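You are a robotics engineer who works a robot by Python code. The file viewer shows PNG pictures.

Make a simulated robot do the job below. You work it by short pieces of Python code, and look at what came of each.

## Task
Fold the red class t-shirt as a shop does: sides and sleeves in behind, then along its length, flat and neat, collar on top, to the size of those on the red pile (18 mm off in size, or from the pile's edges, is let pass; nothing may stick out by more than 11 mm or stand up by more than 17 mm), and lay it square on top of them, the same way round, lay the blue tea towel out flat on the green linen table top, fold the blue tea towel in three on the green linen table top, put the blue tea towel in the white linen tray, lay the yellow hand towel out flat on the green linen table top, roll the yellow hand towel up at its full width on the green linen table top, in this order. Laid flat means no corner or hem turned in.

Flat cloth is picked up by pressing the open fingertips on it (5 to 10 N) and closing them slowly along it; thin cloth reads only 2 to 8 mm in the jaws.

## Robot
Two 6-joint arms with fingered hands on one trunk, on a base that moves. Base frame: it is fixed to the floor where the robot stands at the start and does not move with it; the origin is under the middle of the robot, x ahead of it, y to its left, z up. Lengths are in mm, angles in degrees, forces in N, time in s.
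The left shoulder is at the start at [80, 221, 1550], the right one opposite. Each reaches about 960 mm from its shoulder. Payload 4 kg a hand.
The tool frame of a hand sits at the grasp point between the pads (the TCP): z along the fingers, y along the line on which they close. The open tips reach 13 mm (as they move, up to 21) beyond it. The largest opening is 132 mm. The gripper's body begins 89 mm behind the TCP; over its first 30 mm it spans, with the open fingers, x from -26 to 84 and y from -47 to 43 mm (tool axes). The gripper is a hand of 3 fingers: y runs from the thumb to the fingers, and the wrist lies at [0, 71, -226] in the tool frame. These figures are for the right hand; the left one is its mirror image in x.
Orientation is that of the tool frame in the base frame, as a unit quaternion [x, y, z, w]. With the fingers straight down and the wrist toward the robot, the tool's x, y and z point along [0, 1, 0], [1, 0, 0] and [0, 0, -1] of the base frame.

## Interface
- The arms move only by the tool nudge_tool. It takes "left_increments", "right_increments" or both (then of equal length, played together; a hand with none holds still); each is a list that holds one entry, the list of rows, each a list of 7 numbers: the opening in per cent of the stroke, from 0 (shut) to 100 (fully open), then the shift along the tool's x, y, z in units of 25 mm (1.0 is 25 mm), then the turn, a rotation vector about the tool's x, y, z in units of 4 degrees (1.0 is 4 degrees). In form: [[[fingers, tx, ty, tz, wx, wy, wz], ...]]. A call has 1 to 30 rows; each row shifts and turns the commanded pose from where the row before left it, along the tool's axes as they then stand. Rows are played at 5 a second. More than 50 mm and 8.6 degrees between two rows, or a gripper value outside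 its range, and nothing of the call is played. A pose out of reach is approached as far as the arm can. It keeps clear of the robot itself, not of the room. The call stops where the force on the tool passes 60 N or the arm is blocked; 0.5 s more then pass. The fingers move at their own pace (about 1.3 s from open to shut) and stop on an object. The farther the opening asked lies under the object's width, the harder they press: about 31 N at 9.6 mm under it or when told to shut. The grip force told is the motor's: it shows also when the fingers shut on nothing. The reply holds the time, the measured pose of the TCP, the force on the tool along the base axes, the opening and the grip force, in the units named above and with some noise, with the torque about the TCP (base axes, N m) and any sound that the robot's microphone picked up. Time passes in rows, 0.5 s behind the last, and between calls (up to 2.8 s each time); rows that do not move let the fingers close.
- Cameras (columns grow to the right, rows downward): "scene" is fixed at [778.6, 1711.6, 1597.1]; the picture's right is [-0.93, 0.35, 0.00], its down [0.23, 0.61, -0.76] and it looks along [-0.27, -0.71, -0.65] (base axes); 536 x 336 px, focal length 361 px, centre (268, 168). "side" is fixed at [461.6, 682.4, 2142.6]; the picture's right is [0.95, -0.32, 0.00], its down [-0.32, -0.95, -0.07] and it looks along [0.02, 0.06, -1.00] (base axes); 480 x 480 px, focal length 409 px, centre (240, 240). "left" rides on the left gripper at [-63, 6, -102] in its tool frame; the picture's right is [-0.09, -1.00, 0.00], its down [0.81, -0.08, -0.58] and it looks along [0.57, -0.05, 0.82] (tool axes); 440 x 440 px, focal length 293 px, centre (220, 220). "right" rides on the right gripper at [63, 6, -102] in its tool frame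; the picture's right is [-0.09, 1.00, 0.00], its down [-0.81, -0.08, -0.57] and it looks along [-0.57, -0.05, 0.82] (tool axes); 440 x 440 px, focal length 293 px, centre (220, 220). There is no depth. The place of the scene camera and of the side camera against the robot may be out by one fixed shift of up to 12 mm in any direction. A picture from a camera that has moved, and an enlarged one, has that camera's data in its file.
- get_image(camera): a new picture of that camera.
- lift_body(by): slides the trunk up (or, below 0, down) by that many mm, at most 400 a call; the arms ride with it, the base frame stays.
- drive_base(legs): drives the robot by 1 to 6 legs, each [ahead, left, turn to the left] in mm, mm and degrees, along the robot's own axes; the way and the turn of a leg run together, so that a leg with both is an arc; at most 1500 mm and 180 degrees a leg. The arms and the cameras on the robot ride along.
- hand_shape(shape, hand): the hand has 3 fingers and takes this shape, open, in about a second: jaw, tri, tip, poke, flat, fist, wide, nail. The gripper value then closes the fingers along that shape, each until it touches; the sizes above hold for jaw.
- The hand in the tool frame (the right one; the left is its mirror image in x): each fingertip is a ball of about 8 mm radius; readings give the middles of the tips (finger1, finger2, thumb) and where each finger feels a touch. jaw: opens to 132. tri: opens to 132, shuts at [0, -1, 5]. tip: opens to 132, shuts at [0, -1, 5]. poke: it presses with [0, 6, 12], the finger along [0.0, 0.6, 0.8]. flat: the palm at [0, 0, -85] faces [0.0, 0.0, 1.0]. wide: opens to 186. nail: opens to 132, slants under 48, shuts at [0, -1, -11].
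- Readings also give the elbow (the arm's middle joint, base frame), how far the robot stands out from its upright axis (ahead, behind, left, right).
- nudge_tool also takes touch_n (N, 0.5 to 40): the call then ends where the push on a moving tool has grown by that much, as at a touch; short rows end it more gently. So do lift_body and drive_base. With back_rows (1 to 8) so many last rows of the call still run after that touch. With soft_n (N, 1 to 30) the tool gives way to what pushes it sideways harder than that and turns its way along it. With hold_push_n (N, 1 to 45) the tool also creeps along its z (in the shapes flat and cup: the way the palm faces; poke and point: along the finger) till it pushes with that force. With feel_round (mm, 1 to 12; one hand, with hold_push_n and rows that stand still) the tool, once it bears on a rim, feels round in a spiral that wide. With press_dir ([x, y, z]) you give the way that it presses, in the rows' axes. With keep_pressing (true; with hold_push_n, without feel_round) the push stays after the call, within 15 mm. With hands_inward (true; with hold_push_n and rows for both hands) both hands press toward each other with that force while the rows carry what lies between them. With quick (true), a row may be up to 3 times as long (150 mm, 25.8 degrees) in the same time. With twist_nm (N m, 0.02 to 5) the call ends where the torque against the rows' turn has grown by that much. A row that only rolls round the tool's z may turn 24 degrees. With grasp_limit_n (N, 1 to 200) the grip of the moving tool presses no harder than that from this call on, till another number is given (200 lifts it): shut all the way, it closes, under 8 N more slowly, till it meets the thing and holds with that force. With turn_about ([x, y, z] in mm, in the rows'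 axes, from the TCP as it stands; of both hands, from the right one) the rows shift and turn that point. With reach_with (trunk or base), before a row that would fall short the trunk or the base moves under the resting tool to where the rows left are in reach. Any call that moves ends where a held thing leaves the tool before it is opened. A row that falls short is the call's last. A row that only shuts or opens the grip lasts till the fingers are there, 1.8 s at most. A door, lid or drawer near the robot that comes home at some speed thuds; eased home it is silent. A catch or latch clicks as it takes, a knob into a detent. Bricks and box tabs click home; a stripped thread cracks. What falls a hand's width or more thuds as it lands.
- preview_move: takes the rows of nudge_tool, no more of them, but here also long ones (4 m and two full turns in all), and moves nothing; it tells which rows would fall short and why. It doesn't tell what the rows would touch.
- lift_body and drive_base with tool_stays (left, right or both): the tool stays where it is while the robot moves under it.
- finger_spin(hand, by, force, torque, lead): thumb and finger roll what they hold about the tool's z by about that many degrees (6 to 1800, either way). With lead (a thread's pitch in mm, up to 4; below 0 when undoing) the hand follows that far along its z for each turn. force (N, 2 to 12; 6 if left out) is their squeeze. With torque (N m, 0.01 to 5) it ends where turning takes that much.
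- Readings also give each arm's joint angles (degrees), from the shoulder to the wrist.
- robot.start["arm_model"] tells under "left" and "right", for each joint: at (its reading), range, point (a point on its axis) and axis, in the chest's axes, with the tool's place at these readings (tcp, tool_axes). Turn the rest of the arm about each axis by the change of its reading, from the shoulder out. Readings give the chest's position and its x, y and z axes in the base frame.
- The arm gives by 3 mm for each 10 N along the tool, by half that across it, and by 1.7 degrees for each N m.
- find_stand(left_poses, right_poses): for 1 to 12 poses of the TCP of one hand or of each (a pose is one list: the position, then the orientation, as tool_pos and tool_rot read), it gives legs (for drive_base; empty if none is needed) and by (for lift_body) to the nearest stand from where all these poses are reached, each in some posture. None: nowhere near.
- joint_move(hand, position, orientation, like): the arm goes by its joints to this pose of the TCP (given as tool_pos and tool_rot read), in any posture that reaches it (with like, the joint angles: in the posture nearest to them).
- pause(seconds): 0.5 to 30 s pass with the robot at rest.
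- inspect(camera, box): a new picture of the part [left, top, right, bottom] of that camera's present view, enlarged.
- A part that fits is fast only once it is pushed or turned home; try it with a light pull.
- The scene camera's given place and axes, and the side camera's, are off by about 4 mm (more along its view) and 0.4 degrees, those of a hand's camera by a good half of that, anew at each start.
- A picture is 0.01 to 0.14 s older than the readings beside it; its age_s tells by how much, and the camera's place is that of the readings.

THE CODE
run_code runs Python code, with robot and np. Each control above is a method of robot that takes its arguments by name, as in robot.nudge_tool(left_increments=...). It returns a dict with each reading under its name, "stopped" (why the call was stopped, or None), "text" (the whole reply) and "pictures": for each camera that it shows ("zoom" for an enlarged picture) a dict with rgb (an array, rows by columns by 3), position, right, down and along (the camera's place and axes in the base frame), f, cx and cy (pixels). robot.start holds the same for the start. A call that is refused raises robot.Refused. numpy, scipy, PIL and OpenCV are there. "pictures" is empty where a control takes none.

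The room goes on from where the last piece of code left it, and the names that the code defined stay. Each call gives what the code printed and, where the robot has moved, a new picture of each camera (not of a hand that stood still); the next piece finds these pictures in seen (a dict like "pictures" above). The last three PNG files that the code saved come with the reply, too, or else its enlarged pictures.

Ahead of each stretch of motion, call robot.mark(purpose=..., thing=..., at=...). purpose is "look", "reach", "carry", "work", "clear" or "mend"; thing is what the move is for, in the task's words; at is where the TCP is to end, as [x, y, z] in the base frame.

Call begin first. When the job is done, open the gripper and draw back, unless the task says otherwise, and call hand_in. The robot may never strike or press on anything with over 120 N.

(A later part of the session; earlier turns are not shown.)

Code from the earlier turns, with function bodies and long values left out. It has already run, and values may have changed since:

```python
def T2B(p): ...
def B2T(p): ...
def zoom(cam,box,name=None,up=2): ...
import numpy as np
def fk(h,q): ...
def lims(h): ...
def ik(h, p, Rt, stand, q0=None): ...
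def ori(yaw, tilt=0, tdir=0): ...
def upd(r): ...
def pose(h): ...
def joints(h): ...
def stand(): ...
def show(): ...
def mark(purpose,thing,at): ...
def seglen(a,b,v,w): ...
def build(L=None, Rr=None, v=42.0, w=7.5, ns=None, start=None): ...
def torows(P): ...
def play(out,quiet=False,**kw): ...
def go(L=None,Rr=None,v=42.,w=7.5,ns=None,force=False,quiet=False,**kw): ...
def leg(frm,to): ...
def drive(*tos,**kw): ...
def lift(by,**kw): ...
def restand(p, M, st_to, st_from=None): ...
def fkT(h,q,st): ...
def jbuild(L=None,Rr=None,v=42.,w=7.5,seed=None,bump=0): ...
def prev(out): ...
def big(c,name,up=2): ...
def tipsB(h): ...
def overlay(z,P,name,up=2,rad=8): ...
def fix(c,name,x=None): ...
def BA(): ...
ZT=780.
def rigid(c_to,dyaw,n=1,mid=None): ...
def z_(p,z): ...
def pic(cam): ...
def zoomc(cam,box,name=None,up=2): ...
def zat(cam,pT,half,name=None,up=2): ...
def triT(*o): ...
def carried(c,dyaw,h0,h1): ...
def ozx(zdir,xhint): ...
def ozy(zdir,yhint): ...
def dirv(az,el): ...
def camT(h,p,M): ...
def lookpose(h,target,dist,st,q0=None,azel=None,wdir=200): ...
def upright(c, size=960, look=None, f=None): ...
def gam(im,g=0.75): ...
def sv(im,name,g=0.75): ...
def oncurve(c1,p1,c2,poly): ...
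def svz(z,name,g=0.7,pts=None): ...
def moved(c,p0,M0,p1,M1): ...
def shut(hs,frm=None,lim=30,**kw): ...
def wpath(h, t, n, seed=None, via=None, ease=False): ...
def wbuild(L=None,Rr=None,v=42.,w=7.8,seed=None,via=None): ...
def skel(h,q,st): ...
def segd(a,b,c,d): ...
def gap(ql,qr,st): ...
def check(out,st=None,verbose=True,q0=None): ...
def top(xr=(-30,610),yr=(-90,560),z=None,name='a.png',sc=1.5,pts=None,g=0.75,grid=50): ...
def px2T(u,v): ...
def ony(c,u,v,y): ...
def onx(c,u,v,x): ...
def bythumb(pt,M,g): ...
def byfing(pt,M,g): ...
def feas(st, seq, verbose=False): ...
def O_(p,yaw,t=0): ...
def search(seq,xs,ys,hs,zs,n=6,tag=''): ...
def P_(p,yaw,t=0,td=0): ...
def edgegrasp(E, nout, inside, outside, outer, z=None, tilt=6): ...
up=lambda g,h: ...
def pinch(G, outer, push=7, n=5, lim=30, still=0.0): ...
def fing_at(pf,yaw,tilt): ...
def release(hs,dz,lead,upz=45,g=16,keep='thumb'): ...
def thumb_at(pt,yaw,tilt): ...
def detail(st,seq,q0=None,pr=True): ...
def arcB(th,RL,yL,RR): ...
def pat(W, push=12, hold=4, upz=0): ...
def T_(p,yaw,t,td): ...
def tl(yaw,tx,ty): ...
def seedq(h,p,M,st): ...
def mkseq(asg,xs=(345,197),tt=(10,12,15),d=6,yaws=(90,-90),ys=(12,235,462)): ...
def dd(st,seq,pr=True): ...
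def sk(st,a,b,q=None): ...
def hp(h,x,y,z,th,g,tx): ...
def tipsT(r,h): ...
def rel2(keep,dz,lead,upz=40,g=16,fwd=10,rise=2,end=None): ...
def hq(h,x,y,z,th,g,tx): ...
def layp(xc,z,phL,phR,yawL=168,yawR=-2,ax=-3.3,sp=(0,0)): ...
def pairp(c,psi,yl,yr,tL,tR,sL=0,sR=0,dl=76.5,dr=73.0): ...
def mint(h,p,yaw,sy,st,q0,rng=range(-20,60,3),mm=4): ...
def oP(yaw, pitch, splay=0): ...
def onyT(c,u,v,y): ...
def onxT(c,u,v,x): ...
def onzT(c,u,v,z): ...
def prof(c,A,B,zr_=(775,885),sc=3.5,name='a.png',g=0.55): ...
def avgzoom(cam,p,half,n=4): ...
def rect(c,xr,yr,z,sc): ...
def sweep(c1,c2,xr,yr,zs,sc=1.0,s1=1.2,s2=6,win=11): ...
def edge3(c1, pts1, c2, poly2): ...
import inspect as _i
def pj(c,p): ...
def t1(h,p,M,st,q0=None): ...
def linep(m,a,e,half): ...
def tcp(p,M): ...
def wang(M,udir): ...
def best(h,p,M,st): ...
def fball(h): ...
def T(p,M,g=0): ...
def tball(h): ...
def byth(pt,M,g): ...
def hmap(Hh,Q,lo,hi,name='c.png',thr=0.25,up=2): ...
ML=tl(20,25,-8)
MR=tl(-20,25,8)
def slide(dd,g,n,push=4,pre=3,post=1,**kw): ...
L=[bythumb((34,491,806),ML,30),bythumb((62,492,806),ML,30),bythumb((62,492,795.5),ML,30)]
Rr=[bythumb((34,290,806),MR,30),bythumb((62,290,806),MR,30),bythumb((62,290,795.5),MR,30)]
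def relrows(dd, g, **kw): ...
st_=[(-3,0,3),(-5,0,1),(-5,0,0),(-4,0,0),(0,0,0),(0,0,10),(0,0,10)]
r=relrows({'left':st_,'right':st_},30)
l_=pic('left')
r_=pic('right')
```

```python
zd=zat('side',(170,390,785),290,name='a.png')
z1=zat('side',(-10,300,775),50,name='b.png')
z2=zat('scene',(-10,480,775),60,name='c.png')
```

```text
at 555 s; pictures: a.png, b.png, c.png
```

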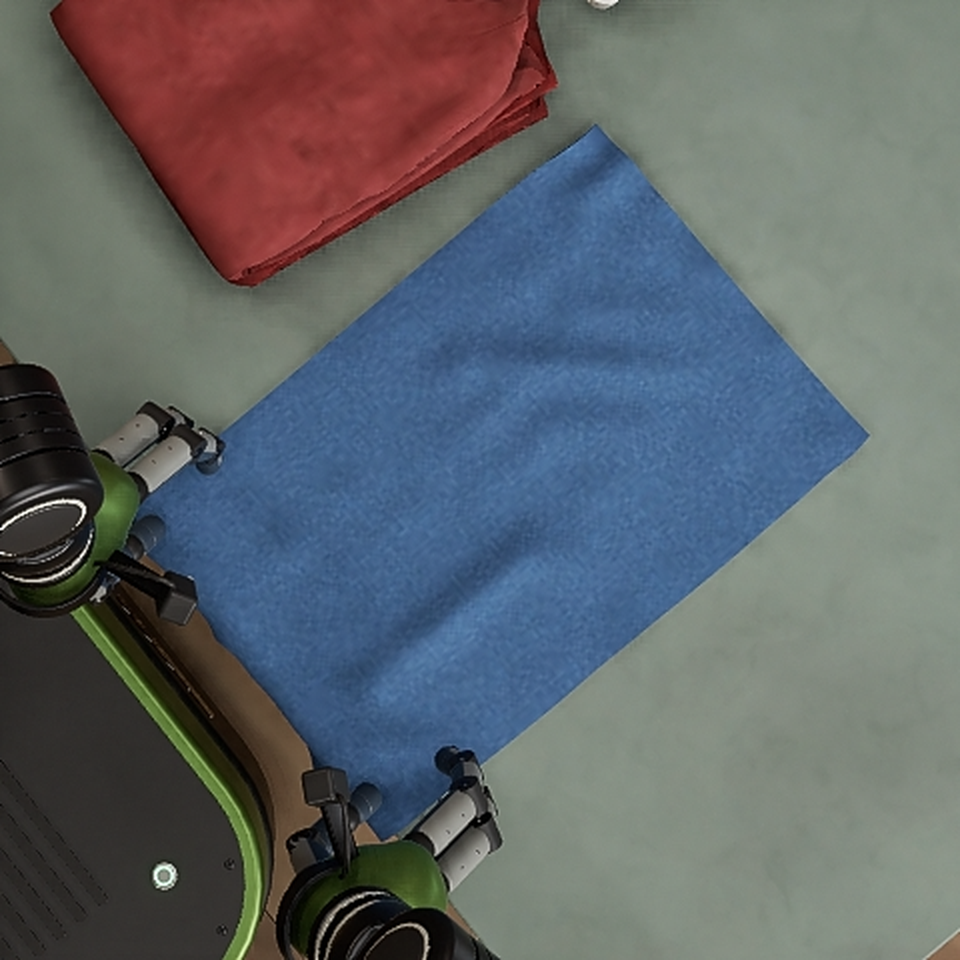

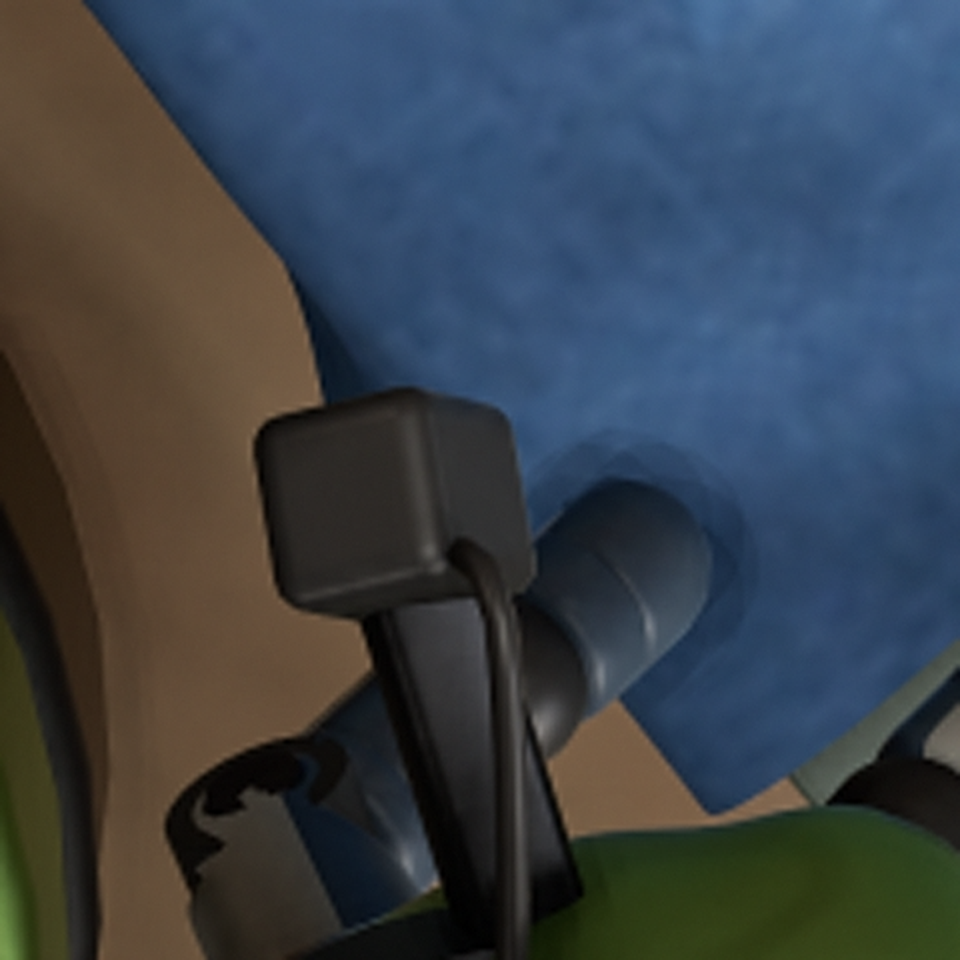

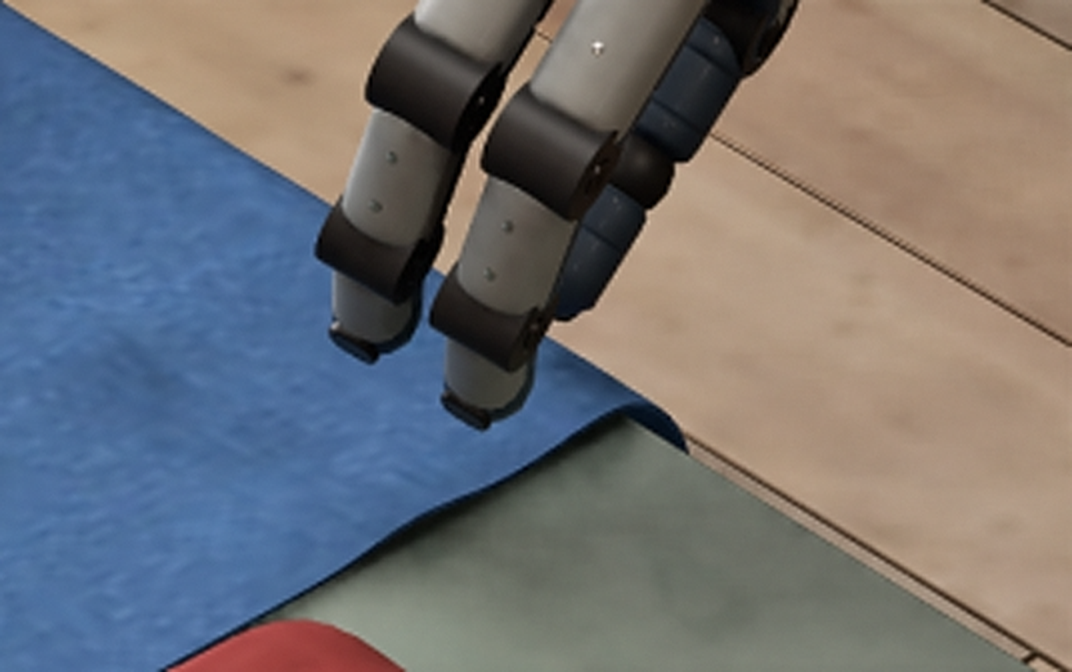

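```python
FL=onzT(zd,597,125,781.5); FR=onzT(zd,869,436,781.5); print(FL,FR)
print('R corner',triT((z1,715,812),(r_,307,493)))
print('R kink',triT((z1,285,262),(r_,152,265)))
print('L sil',[onyT(z2,u,v,516).round(1) for u,v in [(625,405),(660,408),(687,448)]])
print('L edge',[onzT(l_,u,v,z).round(1) for u,v in [(650,415),(690,325)] for z in (755,770)])
print([onzT(zd,u,v,765).round(1) for u,v in [(143,555),(200,612),(215,637),(305,742)]])
```

```text
[362.3 515.8 781.5] [371.  265.  781.5]
R corner (array([-12.5, 259.4, 769.6]), [0.4, 0.4])
R kink (array([-14.6, 330.5, 744. ]), [0.9, 0.9])
L sil [array([  4.7, 516. , 787.4]), array([ -4. , 516. , 782.7]), array([-11.2, 516. , 770.6])]
L edge [array([-18.8, 494.5, 755. ]), array([-16.5, 491.5, 770. ]), array([-13.3, 468.1, 755. ]), array([-11.4, 467.3, 770. ])]
[array([-19.6, 485.1, 765. ]), array([-13.9, 436.1, 765. ]), array([-16.2, 418.5, 765. ]), array([-12.9, 334.6, 765. ])]
at 555 s; pictures: none, as the robot has not moved
```

```python
M2L=tl(18,36,-8); M2R=tl(-18,36,8)
L=[bythumb((9,491,798),ML,30),bythumb((9,491,790.8),ML,30),bythumb((33,491,790.8),ML,30),bythumb((31,491,806),ML,30),bythumb((-48,490,803),M2L,34)]
Rr=[bythumb((9,286,798),MR,30),bythumb((9,286,790.8),MR,30),bythumb((31,286,790.8),MR,30),bythumb((29,286,806),MR,30),bythumb((-48,286,803),M2R,34)]
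mark('mend','blue tea towel',L[-1][0])
r=go(L,Rr,ns=[1,2,3,2,3])
l_=pic('left'); svz(l_,'b.png')
r_=pic('right'); svz(r_,'c.png')
z2=zat('scene',(-10,480,775),60,name='a.png')
```

```text
t 558.1 stand [-3.8300e+02  4.0220e+02  1.0000e-01  1.4648e+03] stopped None
  left [-27.3 501.6 822.7] y [0.78 0.34 0.52] z [ 0.59 -0.13 -0.8 ] w 45.0 g 0.1 F [-0.1  0.6  0.8] q [-19. -26. 110.  18. -82.  28.]
  right [-27.9 272.4 822.7] y [ 0.78 -0.34  0.52] z [ 0.59  0.13 -0.8 ] w 43.9 g 0.1 F [-0.3 -0.4 -0.3] q [-11. -27. 111.  19. -84.  20.]
at 558 s; pictures: scene, right, left, side, b.png, c.png, a.png
```

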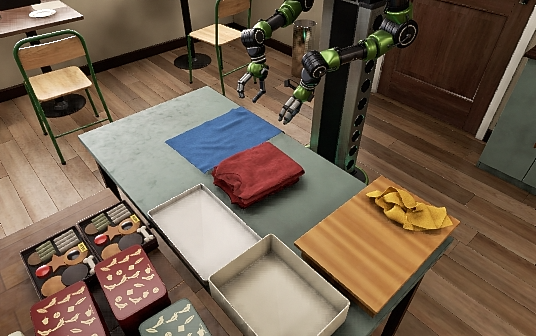

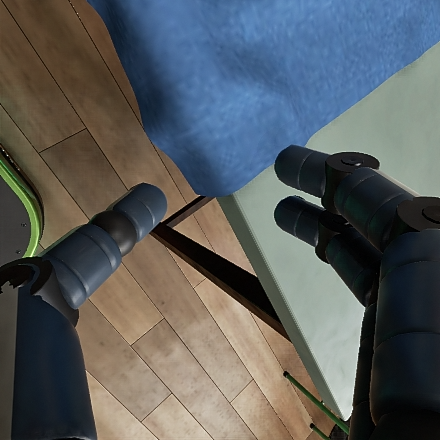

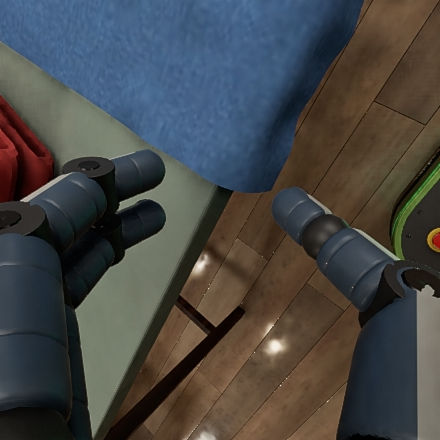

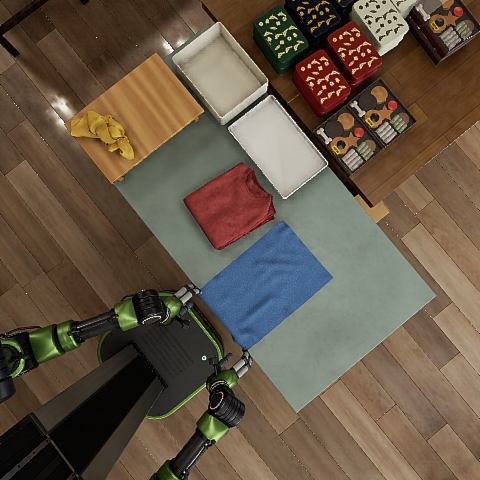

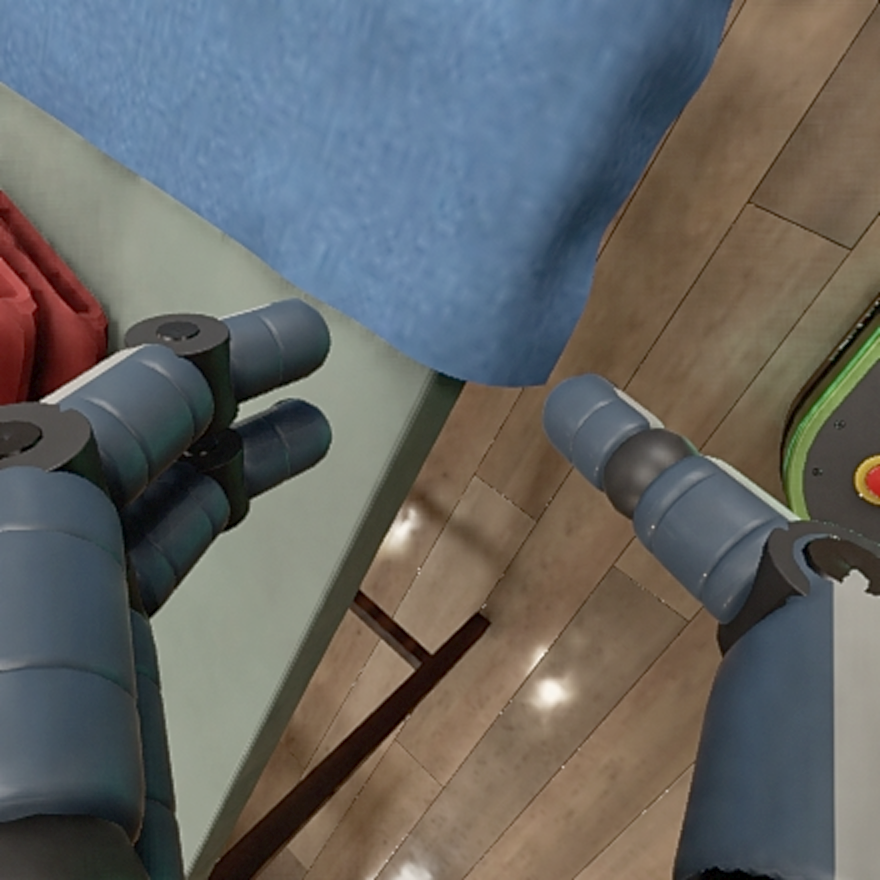

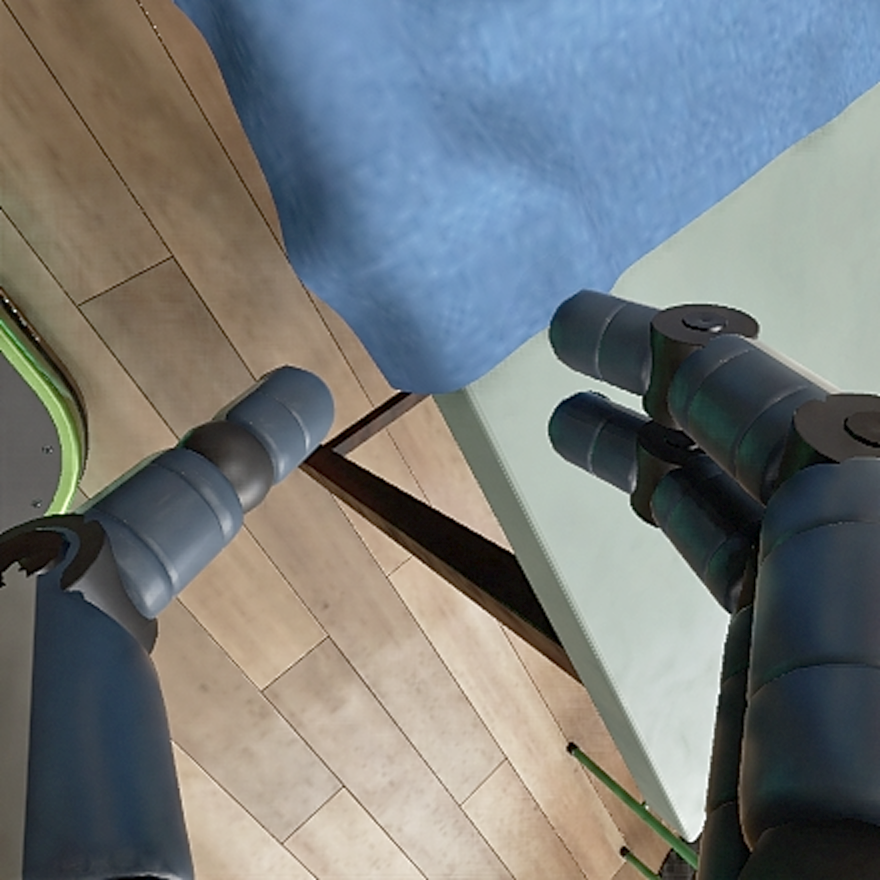

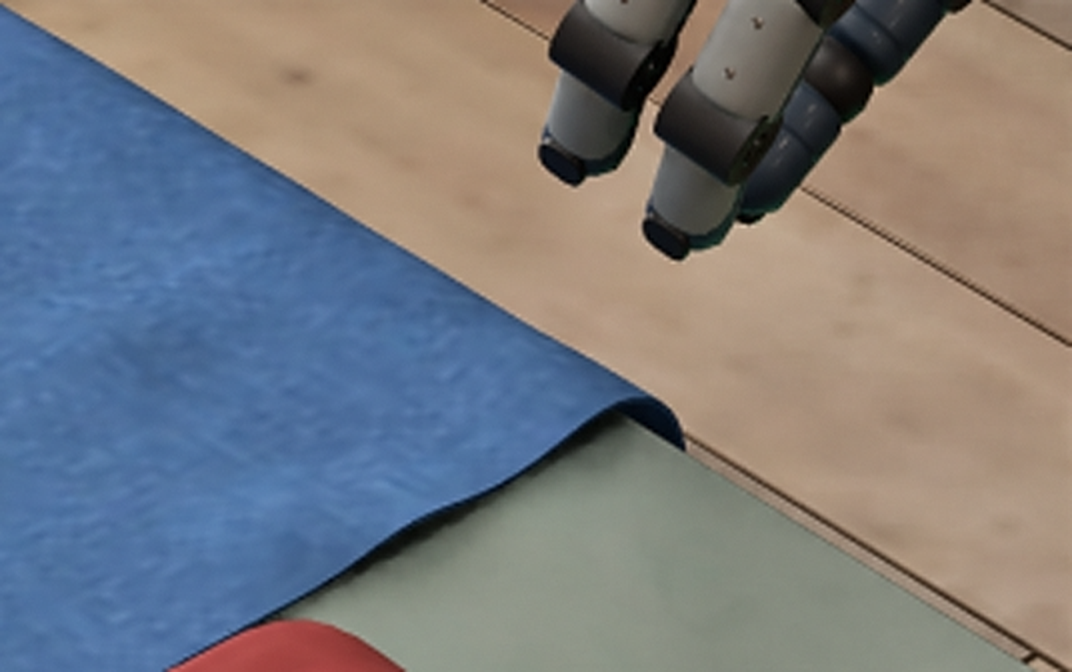

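```python
print('table lower edge',[onxT(l_,u,v,0).round(1) for u,v in [(464,385),(355,595)]],[onxT(l_,u,v,0).round(1) for u,v in [(434,374),(320,595)]])
print('table lower edge R',[onxT(r_,u,v,0).round(1) for u,v in [(432,396),(515,560)]],[onxT(r_,u,v,0).round(1) for u,v in [(464,392),(545,560)]])
print('L corner',[onyT(l_,547,384,y).round(1) for y in (510,514,518)])
print('R corner',[onyT(r_,391,388,y).round(1) for y in (256,260,264)])
zL=zat('side',(-10,490,775),50,name='a.png'); zR=zat('side',(-10,290,775),50,name='b.png')
```

```text
table lower edge [array([  0. , 522. , 750.2]), array([  0. , 626.2, 748. ])] [array([  0. , 515.1, 776.4]), array([  0. , 608.2, 779.2])]
table lower edge R [array([  0. , 248.8, 753. ]), array([  0. , 171.8, 751.1])] [array([  0. , 253.4, 777.1]), array([  0. , 183.8, 776.1])]
L corner [array([-20.9, 510. , 734.8]), array([-17.2, 514. , 719.9]), array([-13.5, 518. , 705. ])]
R corner [array([ -8.1, 256. , 743.1]), array([-12.2, 260. , 755.3]), array([-16.2, 264. , 767.5])]
at 558 s; pictures: a.png, b.png
```

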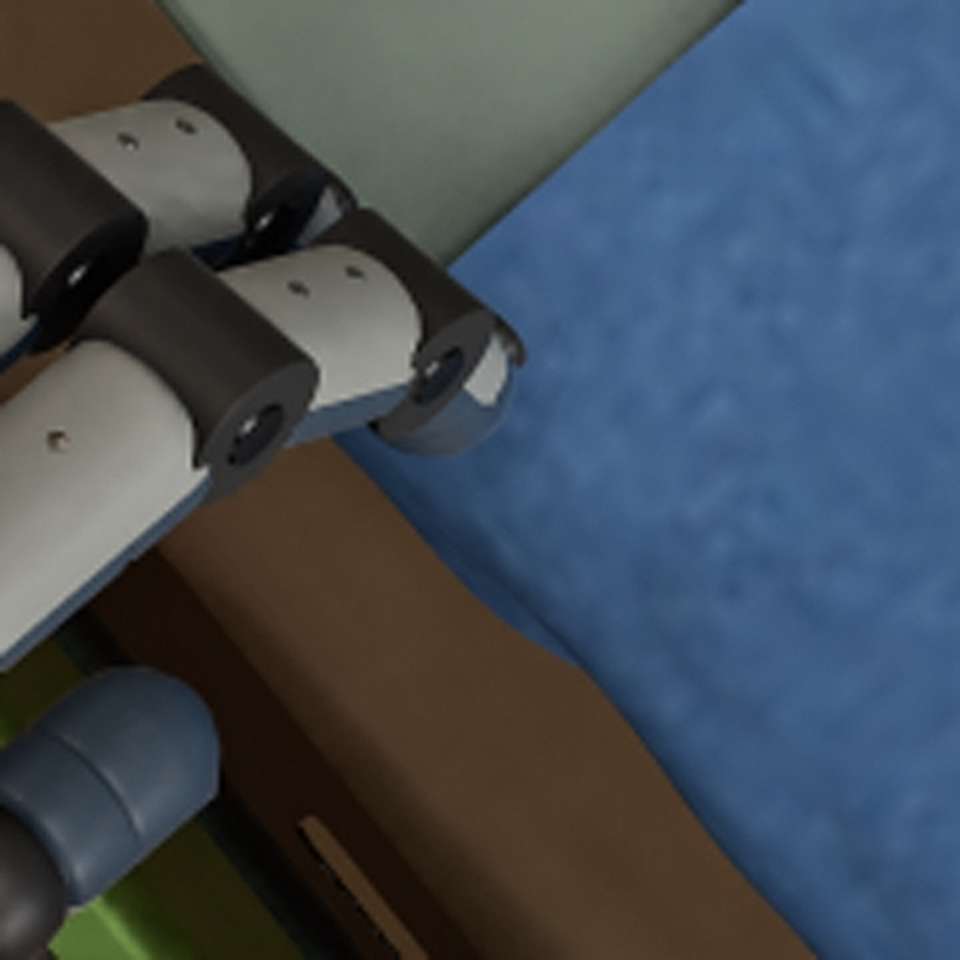

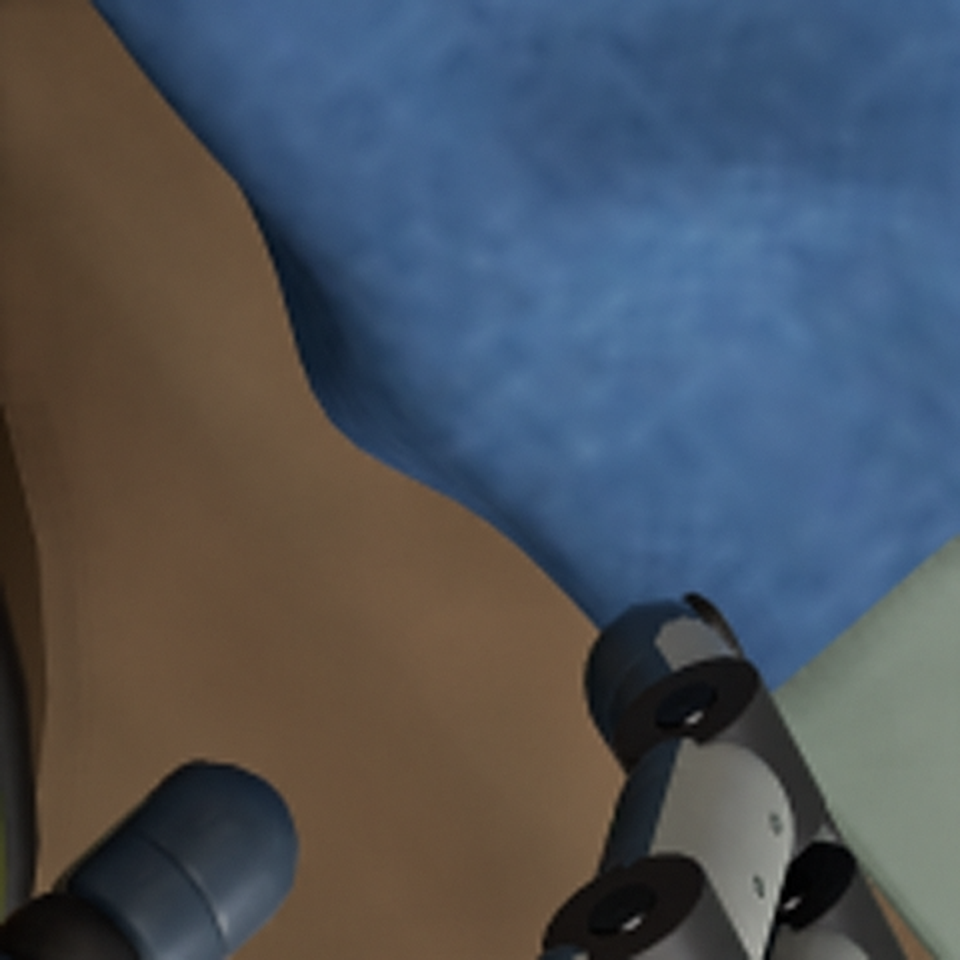

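```python
def eg(E,yaw,inside,outside,ty=0,tx=0):
    n=np.array([np.cos(np.radians(yaw)),np.sin(np.radians(yaw)),0]); M=tl(yaw,tx,ty)
    c=np.array([E[0],E[1],ZT+10.])+n*(outside-inside)/2
    return c-M@np.array([0,0,4.5]),M,(inside+outside-16)/1.32
GL=eg((363,494),14,42,10,ty=-3,tx=1); GR_=eg((370,287),-12,42,10,ty=3,tx=1)
print(GL[0],GR_[0],GL[2])
for cz in (1465,1490):
    st2=(-176,400,0,cz)
    print(sk(st2,GL[:2],GR_[:2])[:2]); print(sk(st2,(GL[0]+[0,0,35],GL[1]),(GR_[0]+[0,0,35],GR_[1]))[:2])
    for x,z,tx in ((355,812,6),(300,860,16),(255,868,22),(205,845,22),(175,805,15)):
        print(x,z,sk(st2,((x,490,z),tl(12,tx,-5)),((x,291,z),tl(-12,tx,5)))[:2])
```

```text
[347.39676843 490.36474951 794.49314785] [354.27113844 290.09108721 794.49314785] 27.27272727272727
([('l', 0, 4, [-11, 25, 50, 19, -111, 25]), ('r', 0, 4, [-10, 26, 48, 17, -111, 21])], (38, 4, 4))
([('l', 10, 0, [-11, 23, 59, 20, -115, 28]), ('r', 12, 0, [-10, 24, 56, 18, -115, 24])], (34, 4, 4))
355 812 ([('l', 0, 3, [-11, 21, 60, 19, -112, 23]), ('r', 0, 2, [-9, 21, 61, 18, -113, 21])], (44, 4, 4))
300 860 ([('l', 2, 0, [-13, 4, 92, 19, -115, 28]), ('r', 4, 0, [-12, 3, 93, 18, -115, 26])], (44, 4, 4))
255 868 ([('l', 0, 4, [-16, -6, 104, 18, -111, 29]), ('r', 0, 3, [-14, -7, 105, 17, -112, 27])], (44, 4, 4))
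205 845 ([('l', 0, 9, [-18, -13, 107, 18, -106, 30]), ('r', 0, 8, [-16, -14, 108, 17, -107, 28])], (44, 4, 4))
175 805 ([('l', 0, 8, [-19, -13, 100, 20, -107, 30]), ('r', 0, 8, [-16, -14, 101, 19, -107, 28])], (44, 4, 4))
([('l', 0, 11, [-11, 28, 41, 19, -104, 23]), ('r', 0, 11, [-10, 29, 38, 16, -104, 19])], (38, 4, 4))
([('l', 0, 2, [-11, 24, 53, 20, -113, 26]), ('r', 0, 2, [-10, 25, 51, 17, -113, 22])], (38, 4, 4))
355 812 ([('l', 0, 8, [-11, 23, 53, 18, -107, 21]), ('r', 0, 7, [-9, 22, 54, 18, -108, 20])], (44, 4, 4))
300 860 ([('l', 0, 3, [-13, 4, 88, 18, -112, 26]), ('r', 0, 3, [-11, 4, 88, 18, -112, 24])], (44, 4, 4))
255 868 ([('l', 0, 8, [-16, -6, 100, 17, -107, 28]), ('r', 0, 7, [-14, -7, 101, 17, -108, 26])], (44, 4, 4))
205 845 ([('l', 0, 13, [-18, -13, 103, 18, -102, 29]), ('r', 0, 12, [-16, -14, 103, 17, -103, 27])], (44, 4, 4))
175 805 ([('l', 0, 12, [-19, -12, 96, 20, -103, 29]), ('r', 0, 12, [-16, -13, 96, 19, -103, 26])], (44, 4, 4))
at 558 s; pictures: none, as the robot has not moved
```

```python
mark('reach','blue tea towel',GL[0])
lift(30)
dx=np.array([-207,2,36.])
r=go([(GL[0]+dx,GL[1],GL[2])],[(GR_[0]+dx,GR_[1],GR_[2])],quiet=True)
drive((-174,400,0))
l_=pic('left'); svz(l_,'b.png')
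r_=pic('right'); svz(r_,'c.png')
zs=zat('scene',(300,390,790),170,name='a.png')
```

```text
t 559.6 stand [-3.8300e+02  4.0220e+02  1.0000e-01  1.4929e+03] stopped None
  left [-26.3 501.9 852.6] y [0.78 0.34 0.52] z [ 0.59 -0.13 -0.8 ] w 45.0 g 0.0 F [ 0.   0.3 -0.4] q [-19. -26. 110.  19. -82.  28.]
  right [-29.2 273.5 851.2] y [ 0.78 -0.34  0.52] z [ 0.59  0.13 -0.8 ] w 43.9 g 0.1 F [1.2 0.1 0.2] q [-12. -27. 111.  19. -84.  21.]
t 563.6 stand [-1.7130e+02  3.9730e+02 -2.0000e-01  1.4933e+03] stopped None
  left [347.2 488.6 831.2] y [0.97 0.24 0.  ] z [ 0.02 -0.05 -1.  ] w 35.7 g 0.0 F [ 0.5  0.7 -0.1] q [ -11.   24.   54.   20. -113.   26.]
  right [354.1 286.8 834.2] y [ 0.98 -0.21  0.01] z [ 0.02  0.05 -1.  ] w 36.0 g 0.0 F [-0.2  0.2 -0.4] q [  -9.   24.   54.   17. -114.   22.]
at 564 s; pictures: scene, right, left, side, b.png, c.png, a.png
```

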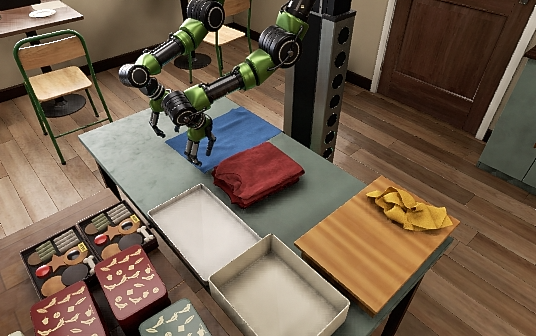

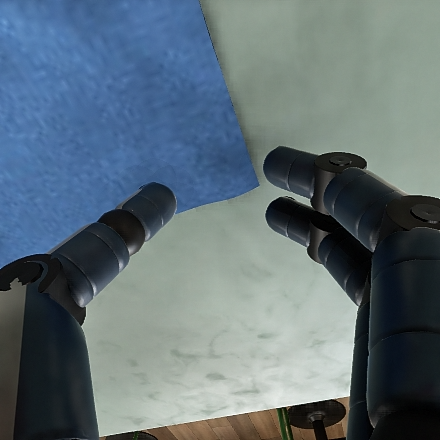

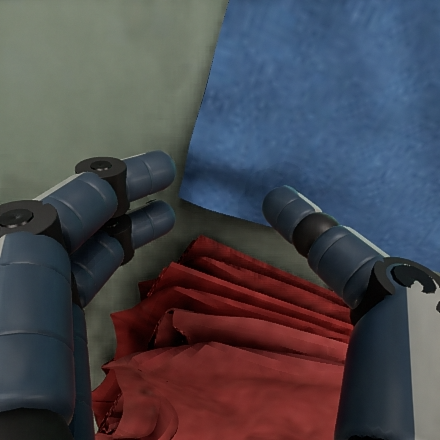

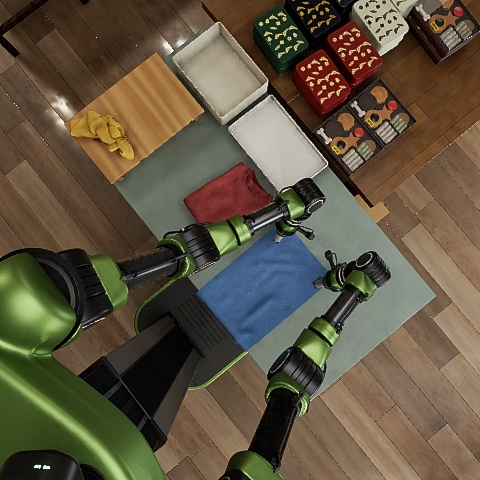

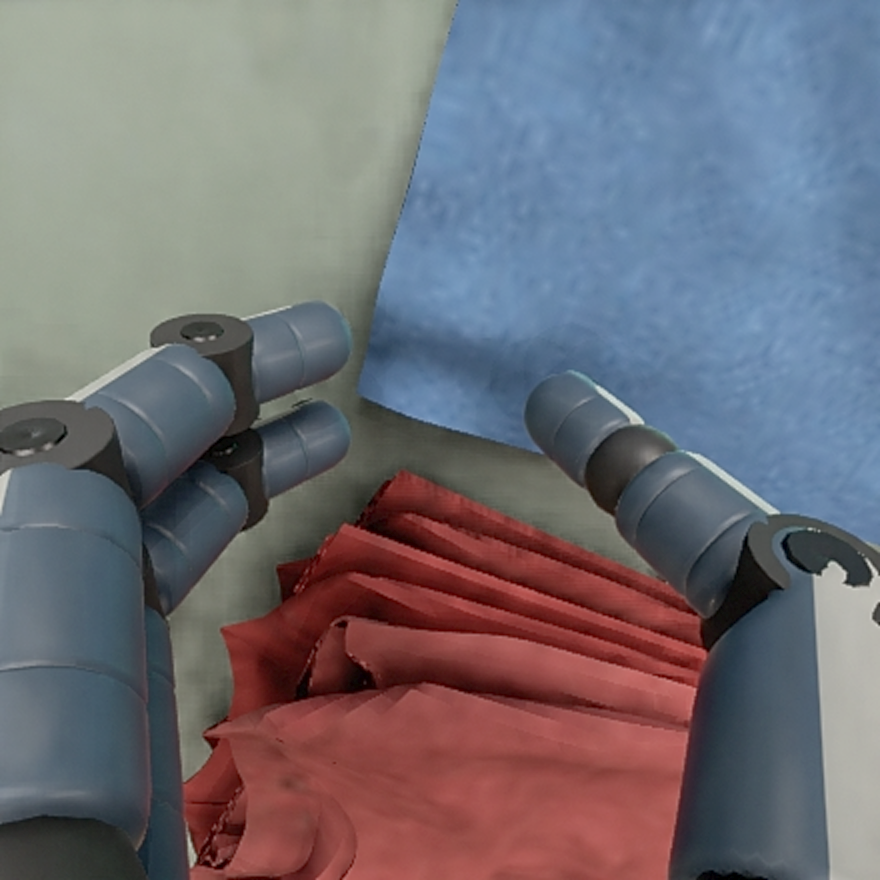

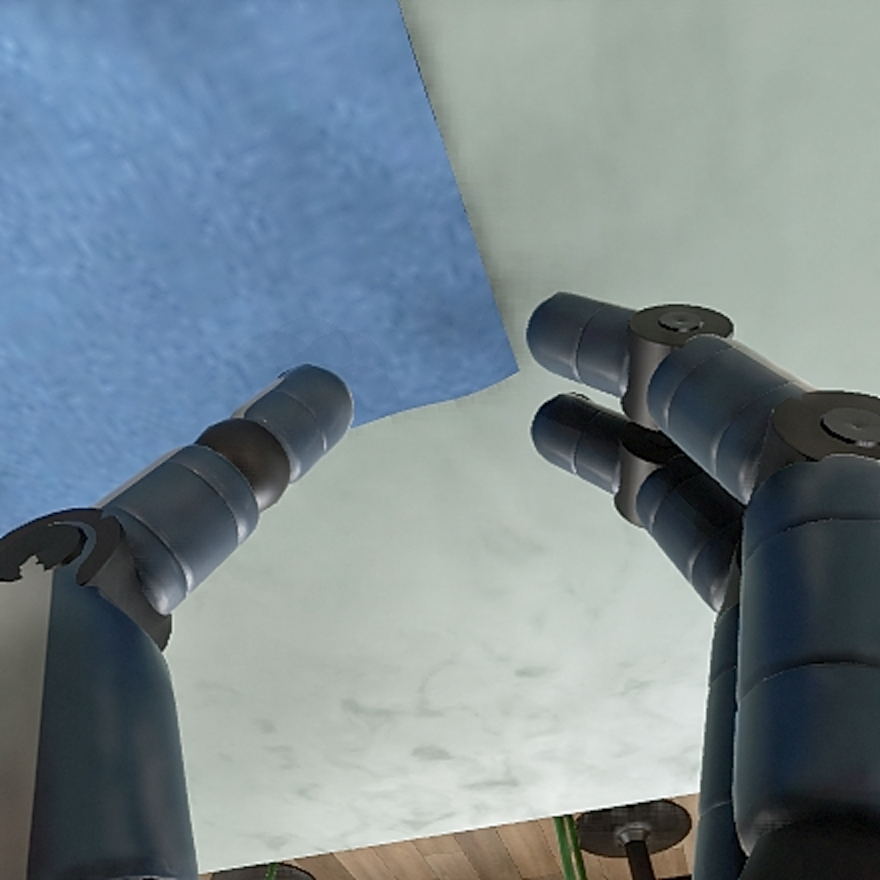

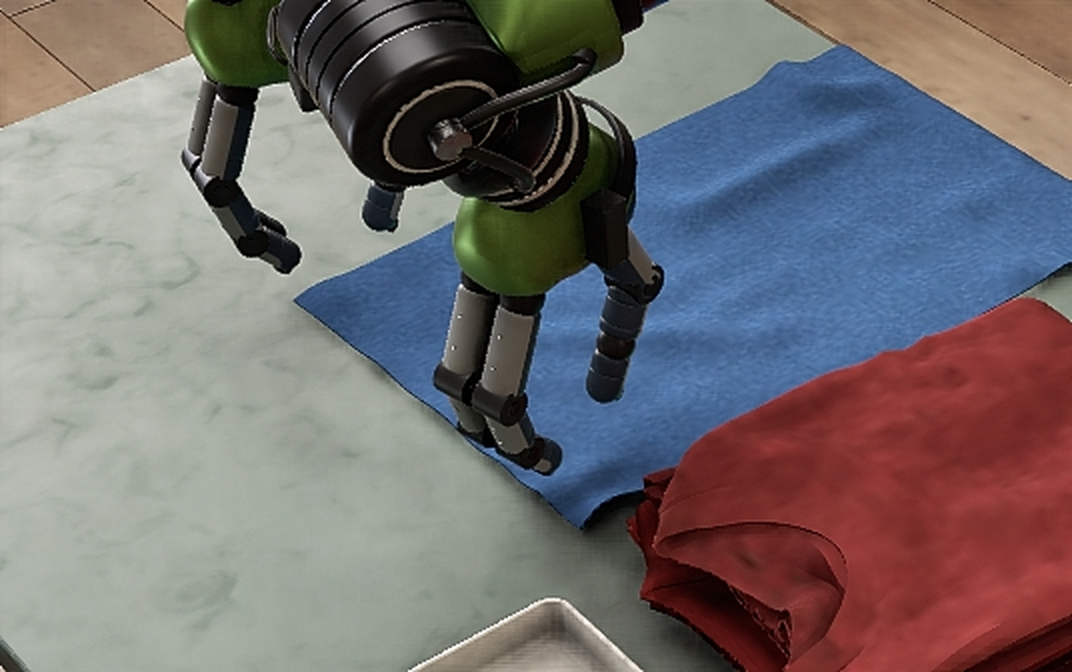

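```python
cl=triT((l_,359,395),(zs,583,529)); cr=triT((r_,519,371),(zs,293,301)); print(cl,cr)
print(onzT(l_,385,270,782),onzT(l_,430,110,782),onzT(r_,487,270,782),onzT(r_,440,125,782))
GL=eg((cl[0][0]+0.5,cl[0][1]-21),14,42,10,ty=-3,tx=1); GR_=eg((cr[0][0]-0.5,cr[0][1]+21),-12,42,10,ty=3,tx=1)
print(GL[0],GR_[0])
r=pinch({'left':GL,'right':GR_},'fing',push=7,n=7,lim=24,still=0.4)
z2=zoomc('left',(130,100,350,320),name='a.png'); z3=zoomc('right',(90,100,310,320),name='b.png')
```

```text
(array([361.7, 517.1, 782.7]), [0.8, 0.8]) (array([371.5, 264.3, 780.3]), [0.3, 0.3])
[365.7 479.  782. ] [366.2 440.2 782. ] [370.  296.8 782. ] [368.4 333.2 782. ]
[346.59676843 492.46474951 794.49314785] [355.27113844 288.39108721 794.49314785]
t 568.5 stand [-1.7090e+02  3.9730e+02 -2.0000e-01  1.4929e+03] stopped None
  left [339.1 491.2 793.1] y [0.97 0.24 0.01] z [ 0.02 -0.06 -1.  ] w 9.0 g 24.4 F [1.6 0.  8.6] q [ -11.   25.   45.   19. -105.   23.]
  right [350.2 291.3 792.4] y [ 0.98 -0.21  0.02] z [ 0.03  0.05 -1.  ] w 11.8 g 24.2 F [ 2.8 -1.3  7.4] q [ -10.   27.   42.   16. -105.   20.]
left [[-12.4, 5.2, 1.7], [11.4, 7.4, 2.2], [0.1, -4.1, -1.6]] [None, [15.7, 5.9, 10.7], None]
right [[11.8, 8.3, 3.0], [-12.3, 9.1, 2.9], [0.2, -4.7, -0.6]] [None, [-15.5, 6.2, 11.2], None]
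at 569 s; pictures: scene, right, left, side, a.png, b.png
```

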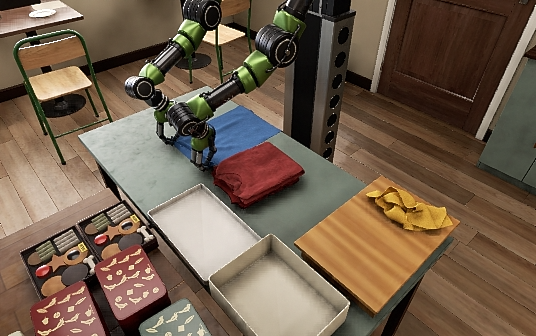

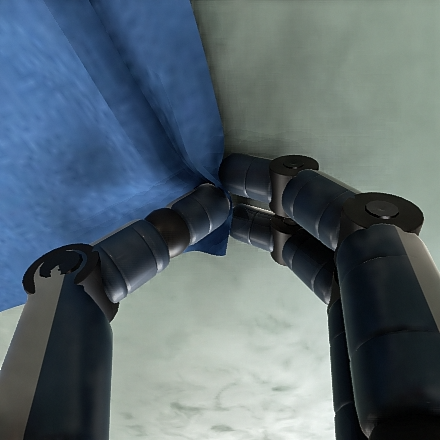

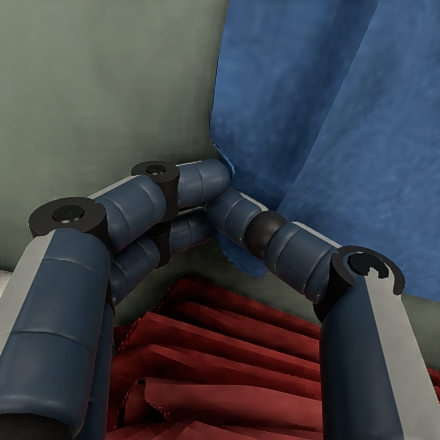

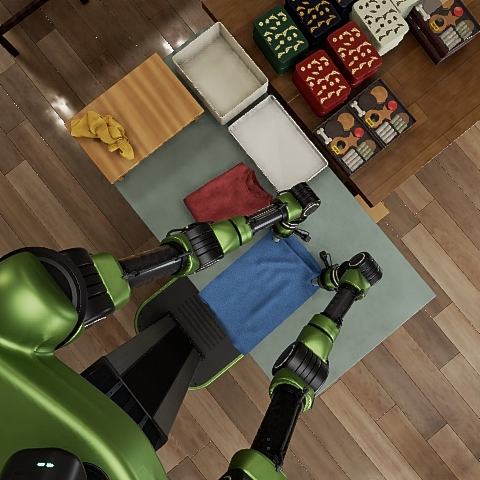

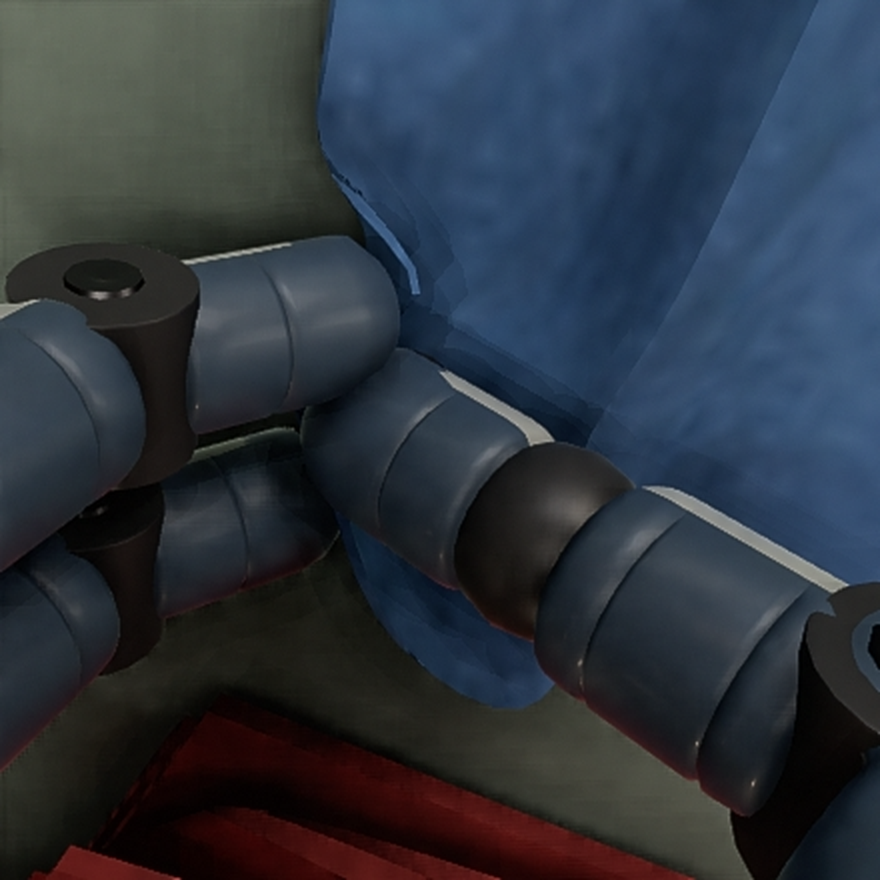

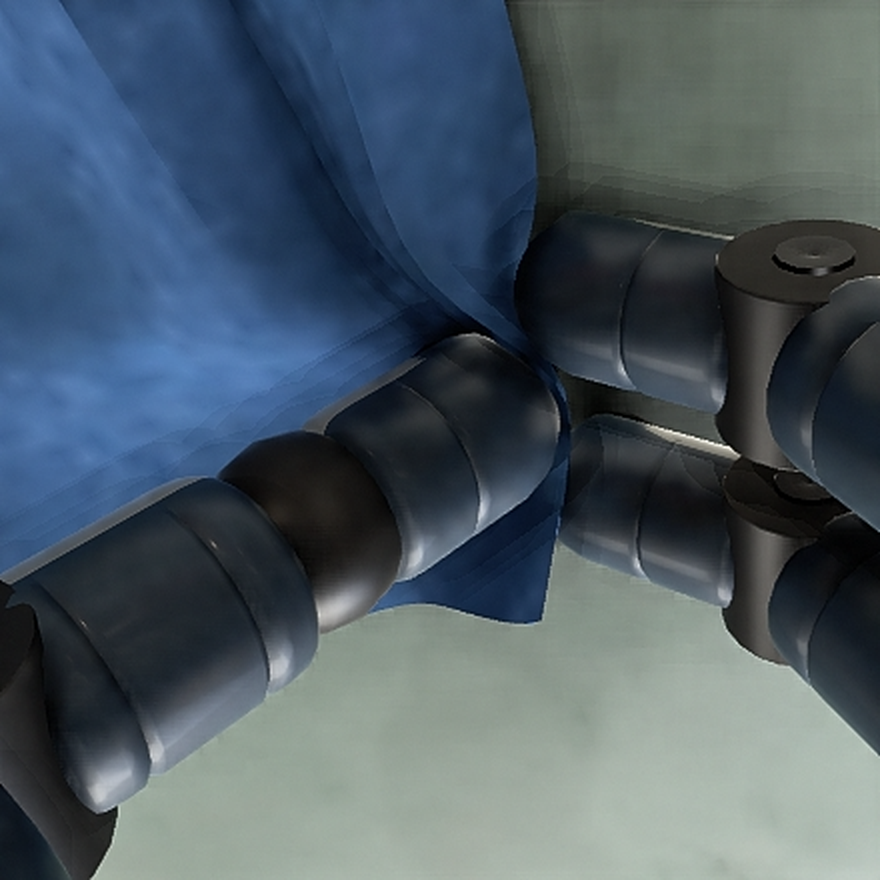

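```python
mark('work','blue tea towel',(358,491,815))
r=relrows({'left':[(0,0,6),(3,0,8),(8,0,5),(8,0,4)],'right':[(0,0,6),(2,0,8),(5,0,5),(5,0,4)]},0)
print(r['left_fingertips'],r['right_fingertips'])
z2=zoomc('left',(130,100,350,320),name='a.png'); z3=zoomc('right',(90,100,310,320),name='b.png')
zs=zat('scene',(220,390,790),200,name='c.png')
```

```text
t 570.1 stand [-1.7110e+02  3.9720e+02 -2.0000e-01  1.4935e+03] stopped None
  left [356.7 489.5 811.9] y [0.97 0.24 0.  ] z [ 0.02 -0.06 -1.  ] w 4.4 g 23.6 F [ 0.2 -0.6 -0.2] q [ -11.   27.   46.   19. -108.   24.]
  right [358.8 292.5 813.2] y [ 0.98 -0.21  0.01] z [ 0.02  0.05 -1.  ] w 10.1 g 24.2 F [-0.5  0.1  0. ] q [ -10.   27.   46.   17. -109.   21.]
[[-12.0, 4.0, 2.6], [12.0, 6.5, 3.1], [0.6, -2.9, 0.1]] [[11.8, 8.3, 3.0], [-12.2, 8.3, 2.9], [0.2, -4.7, -0.6]]
at 570 s; pictures: scene, right, left, side, a.png, b.png, c.png
```

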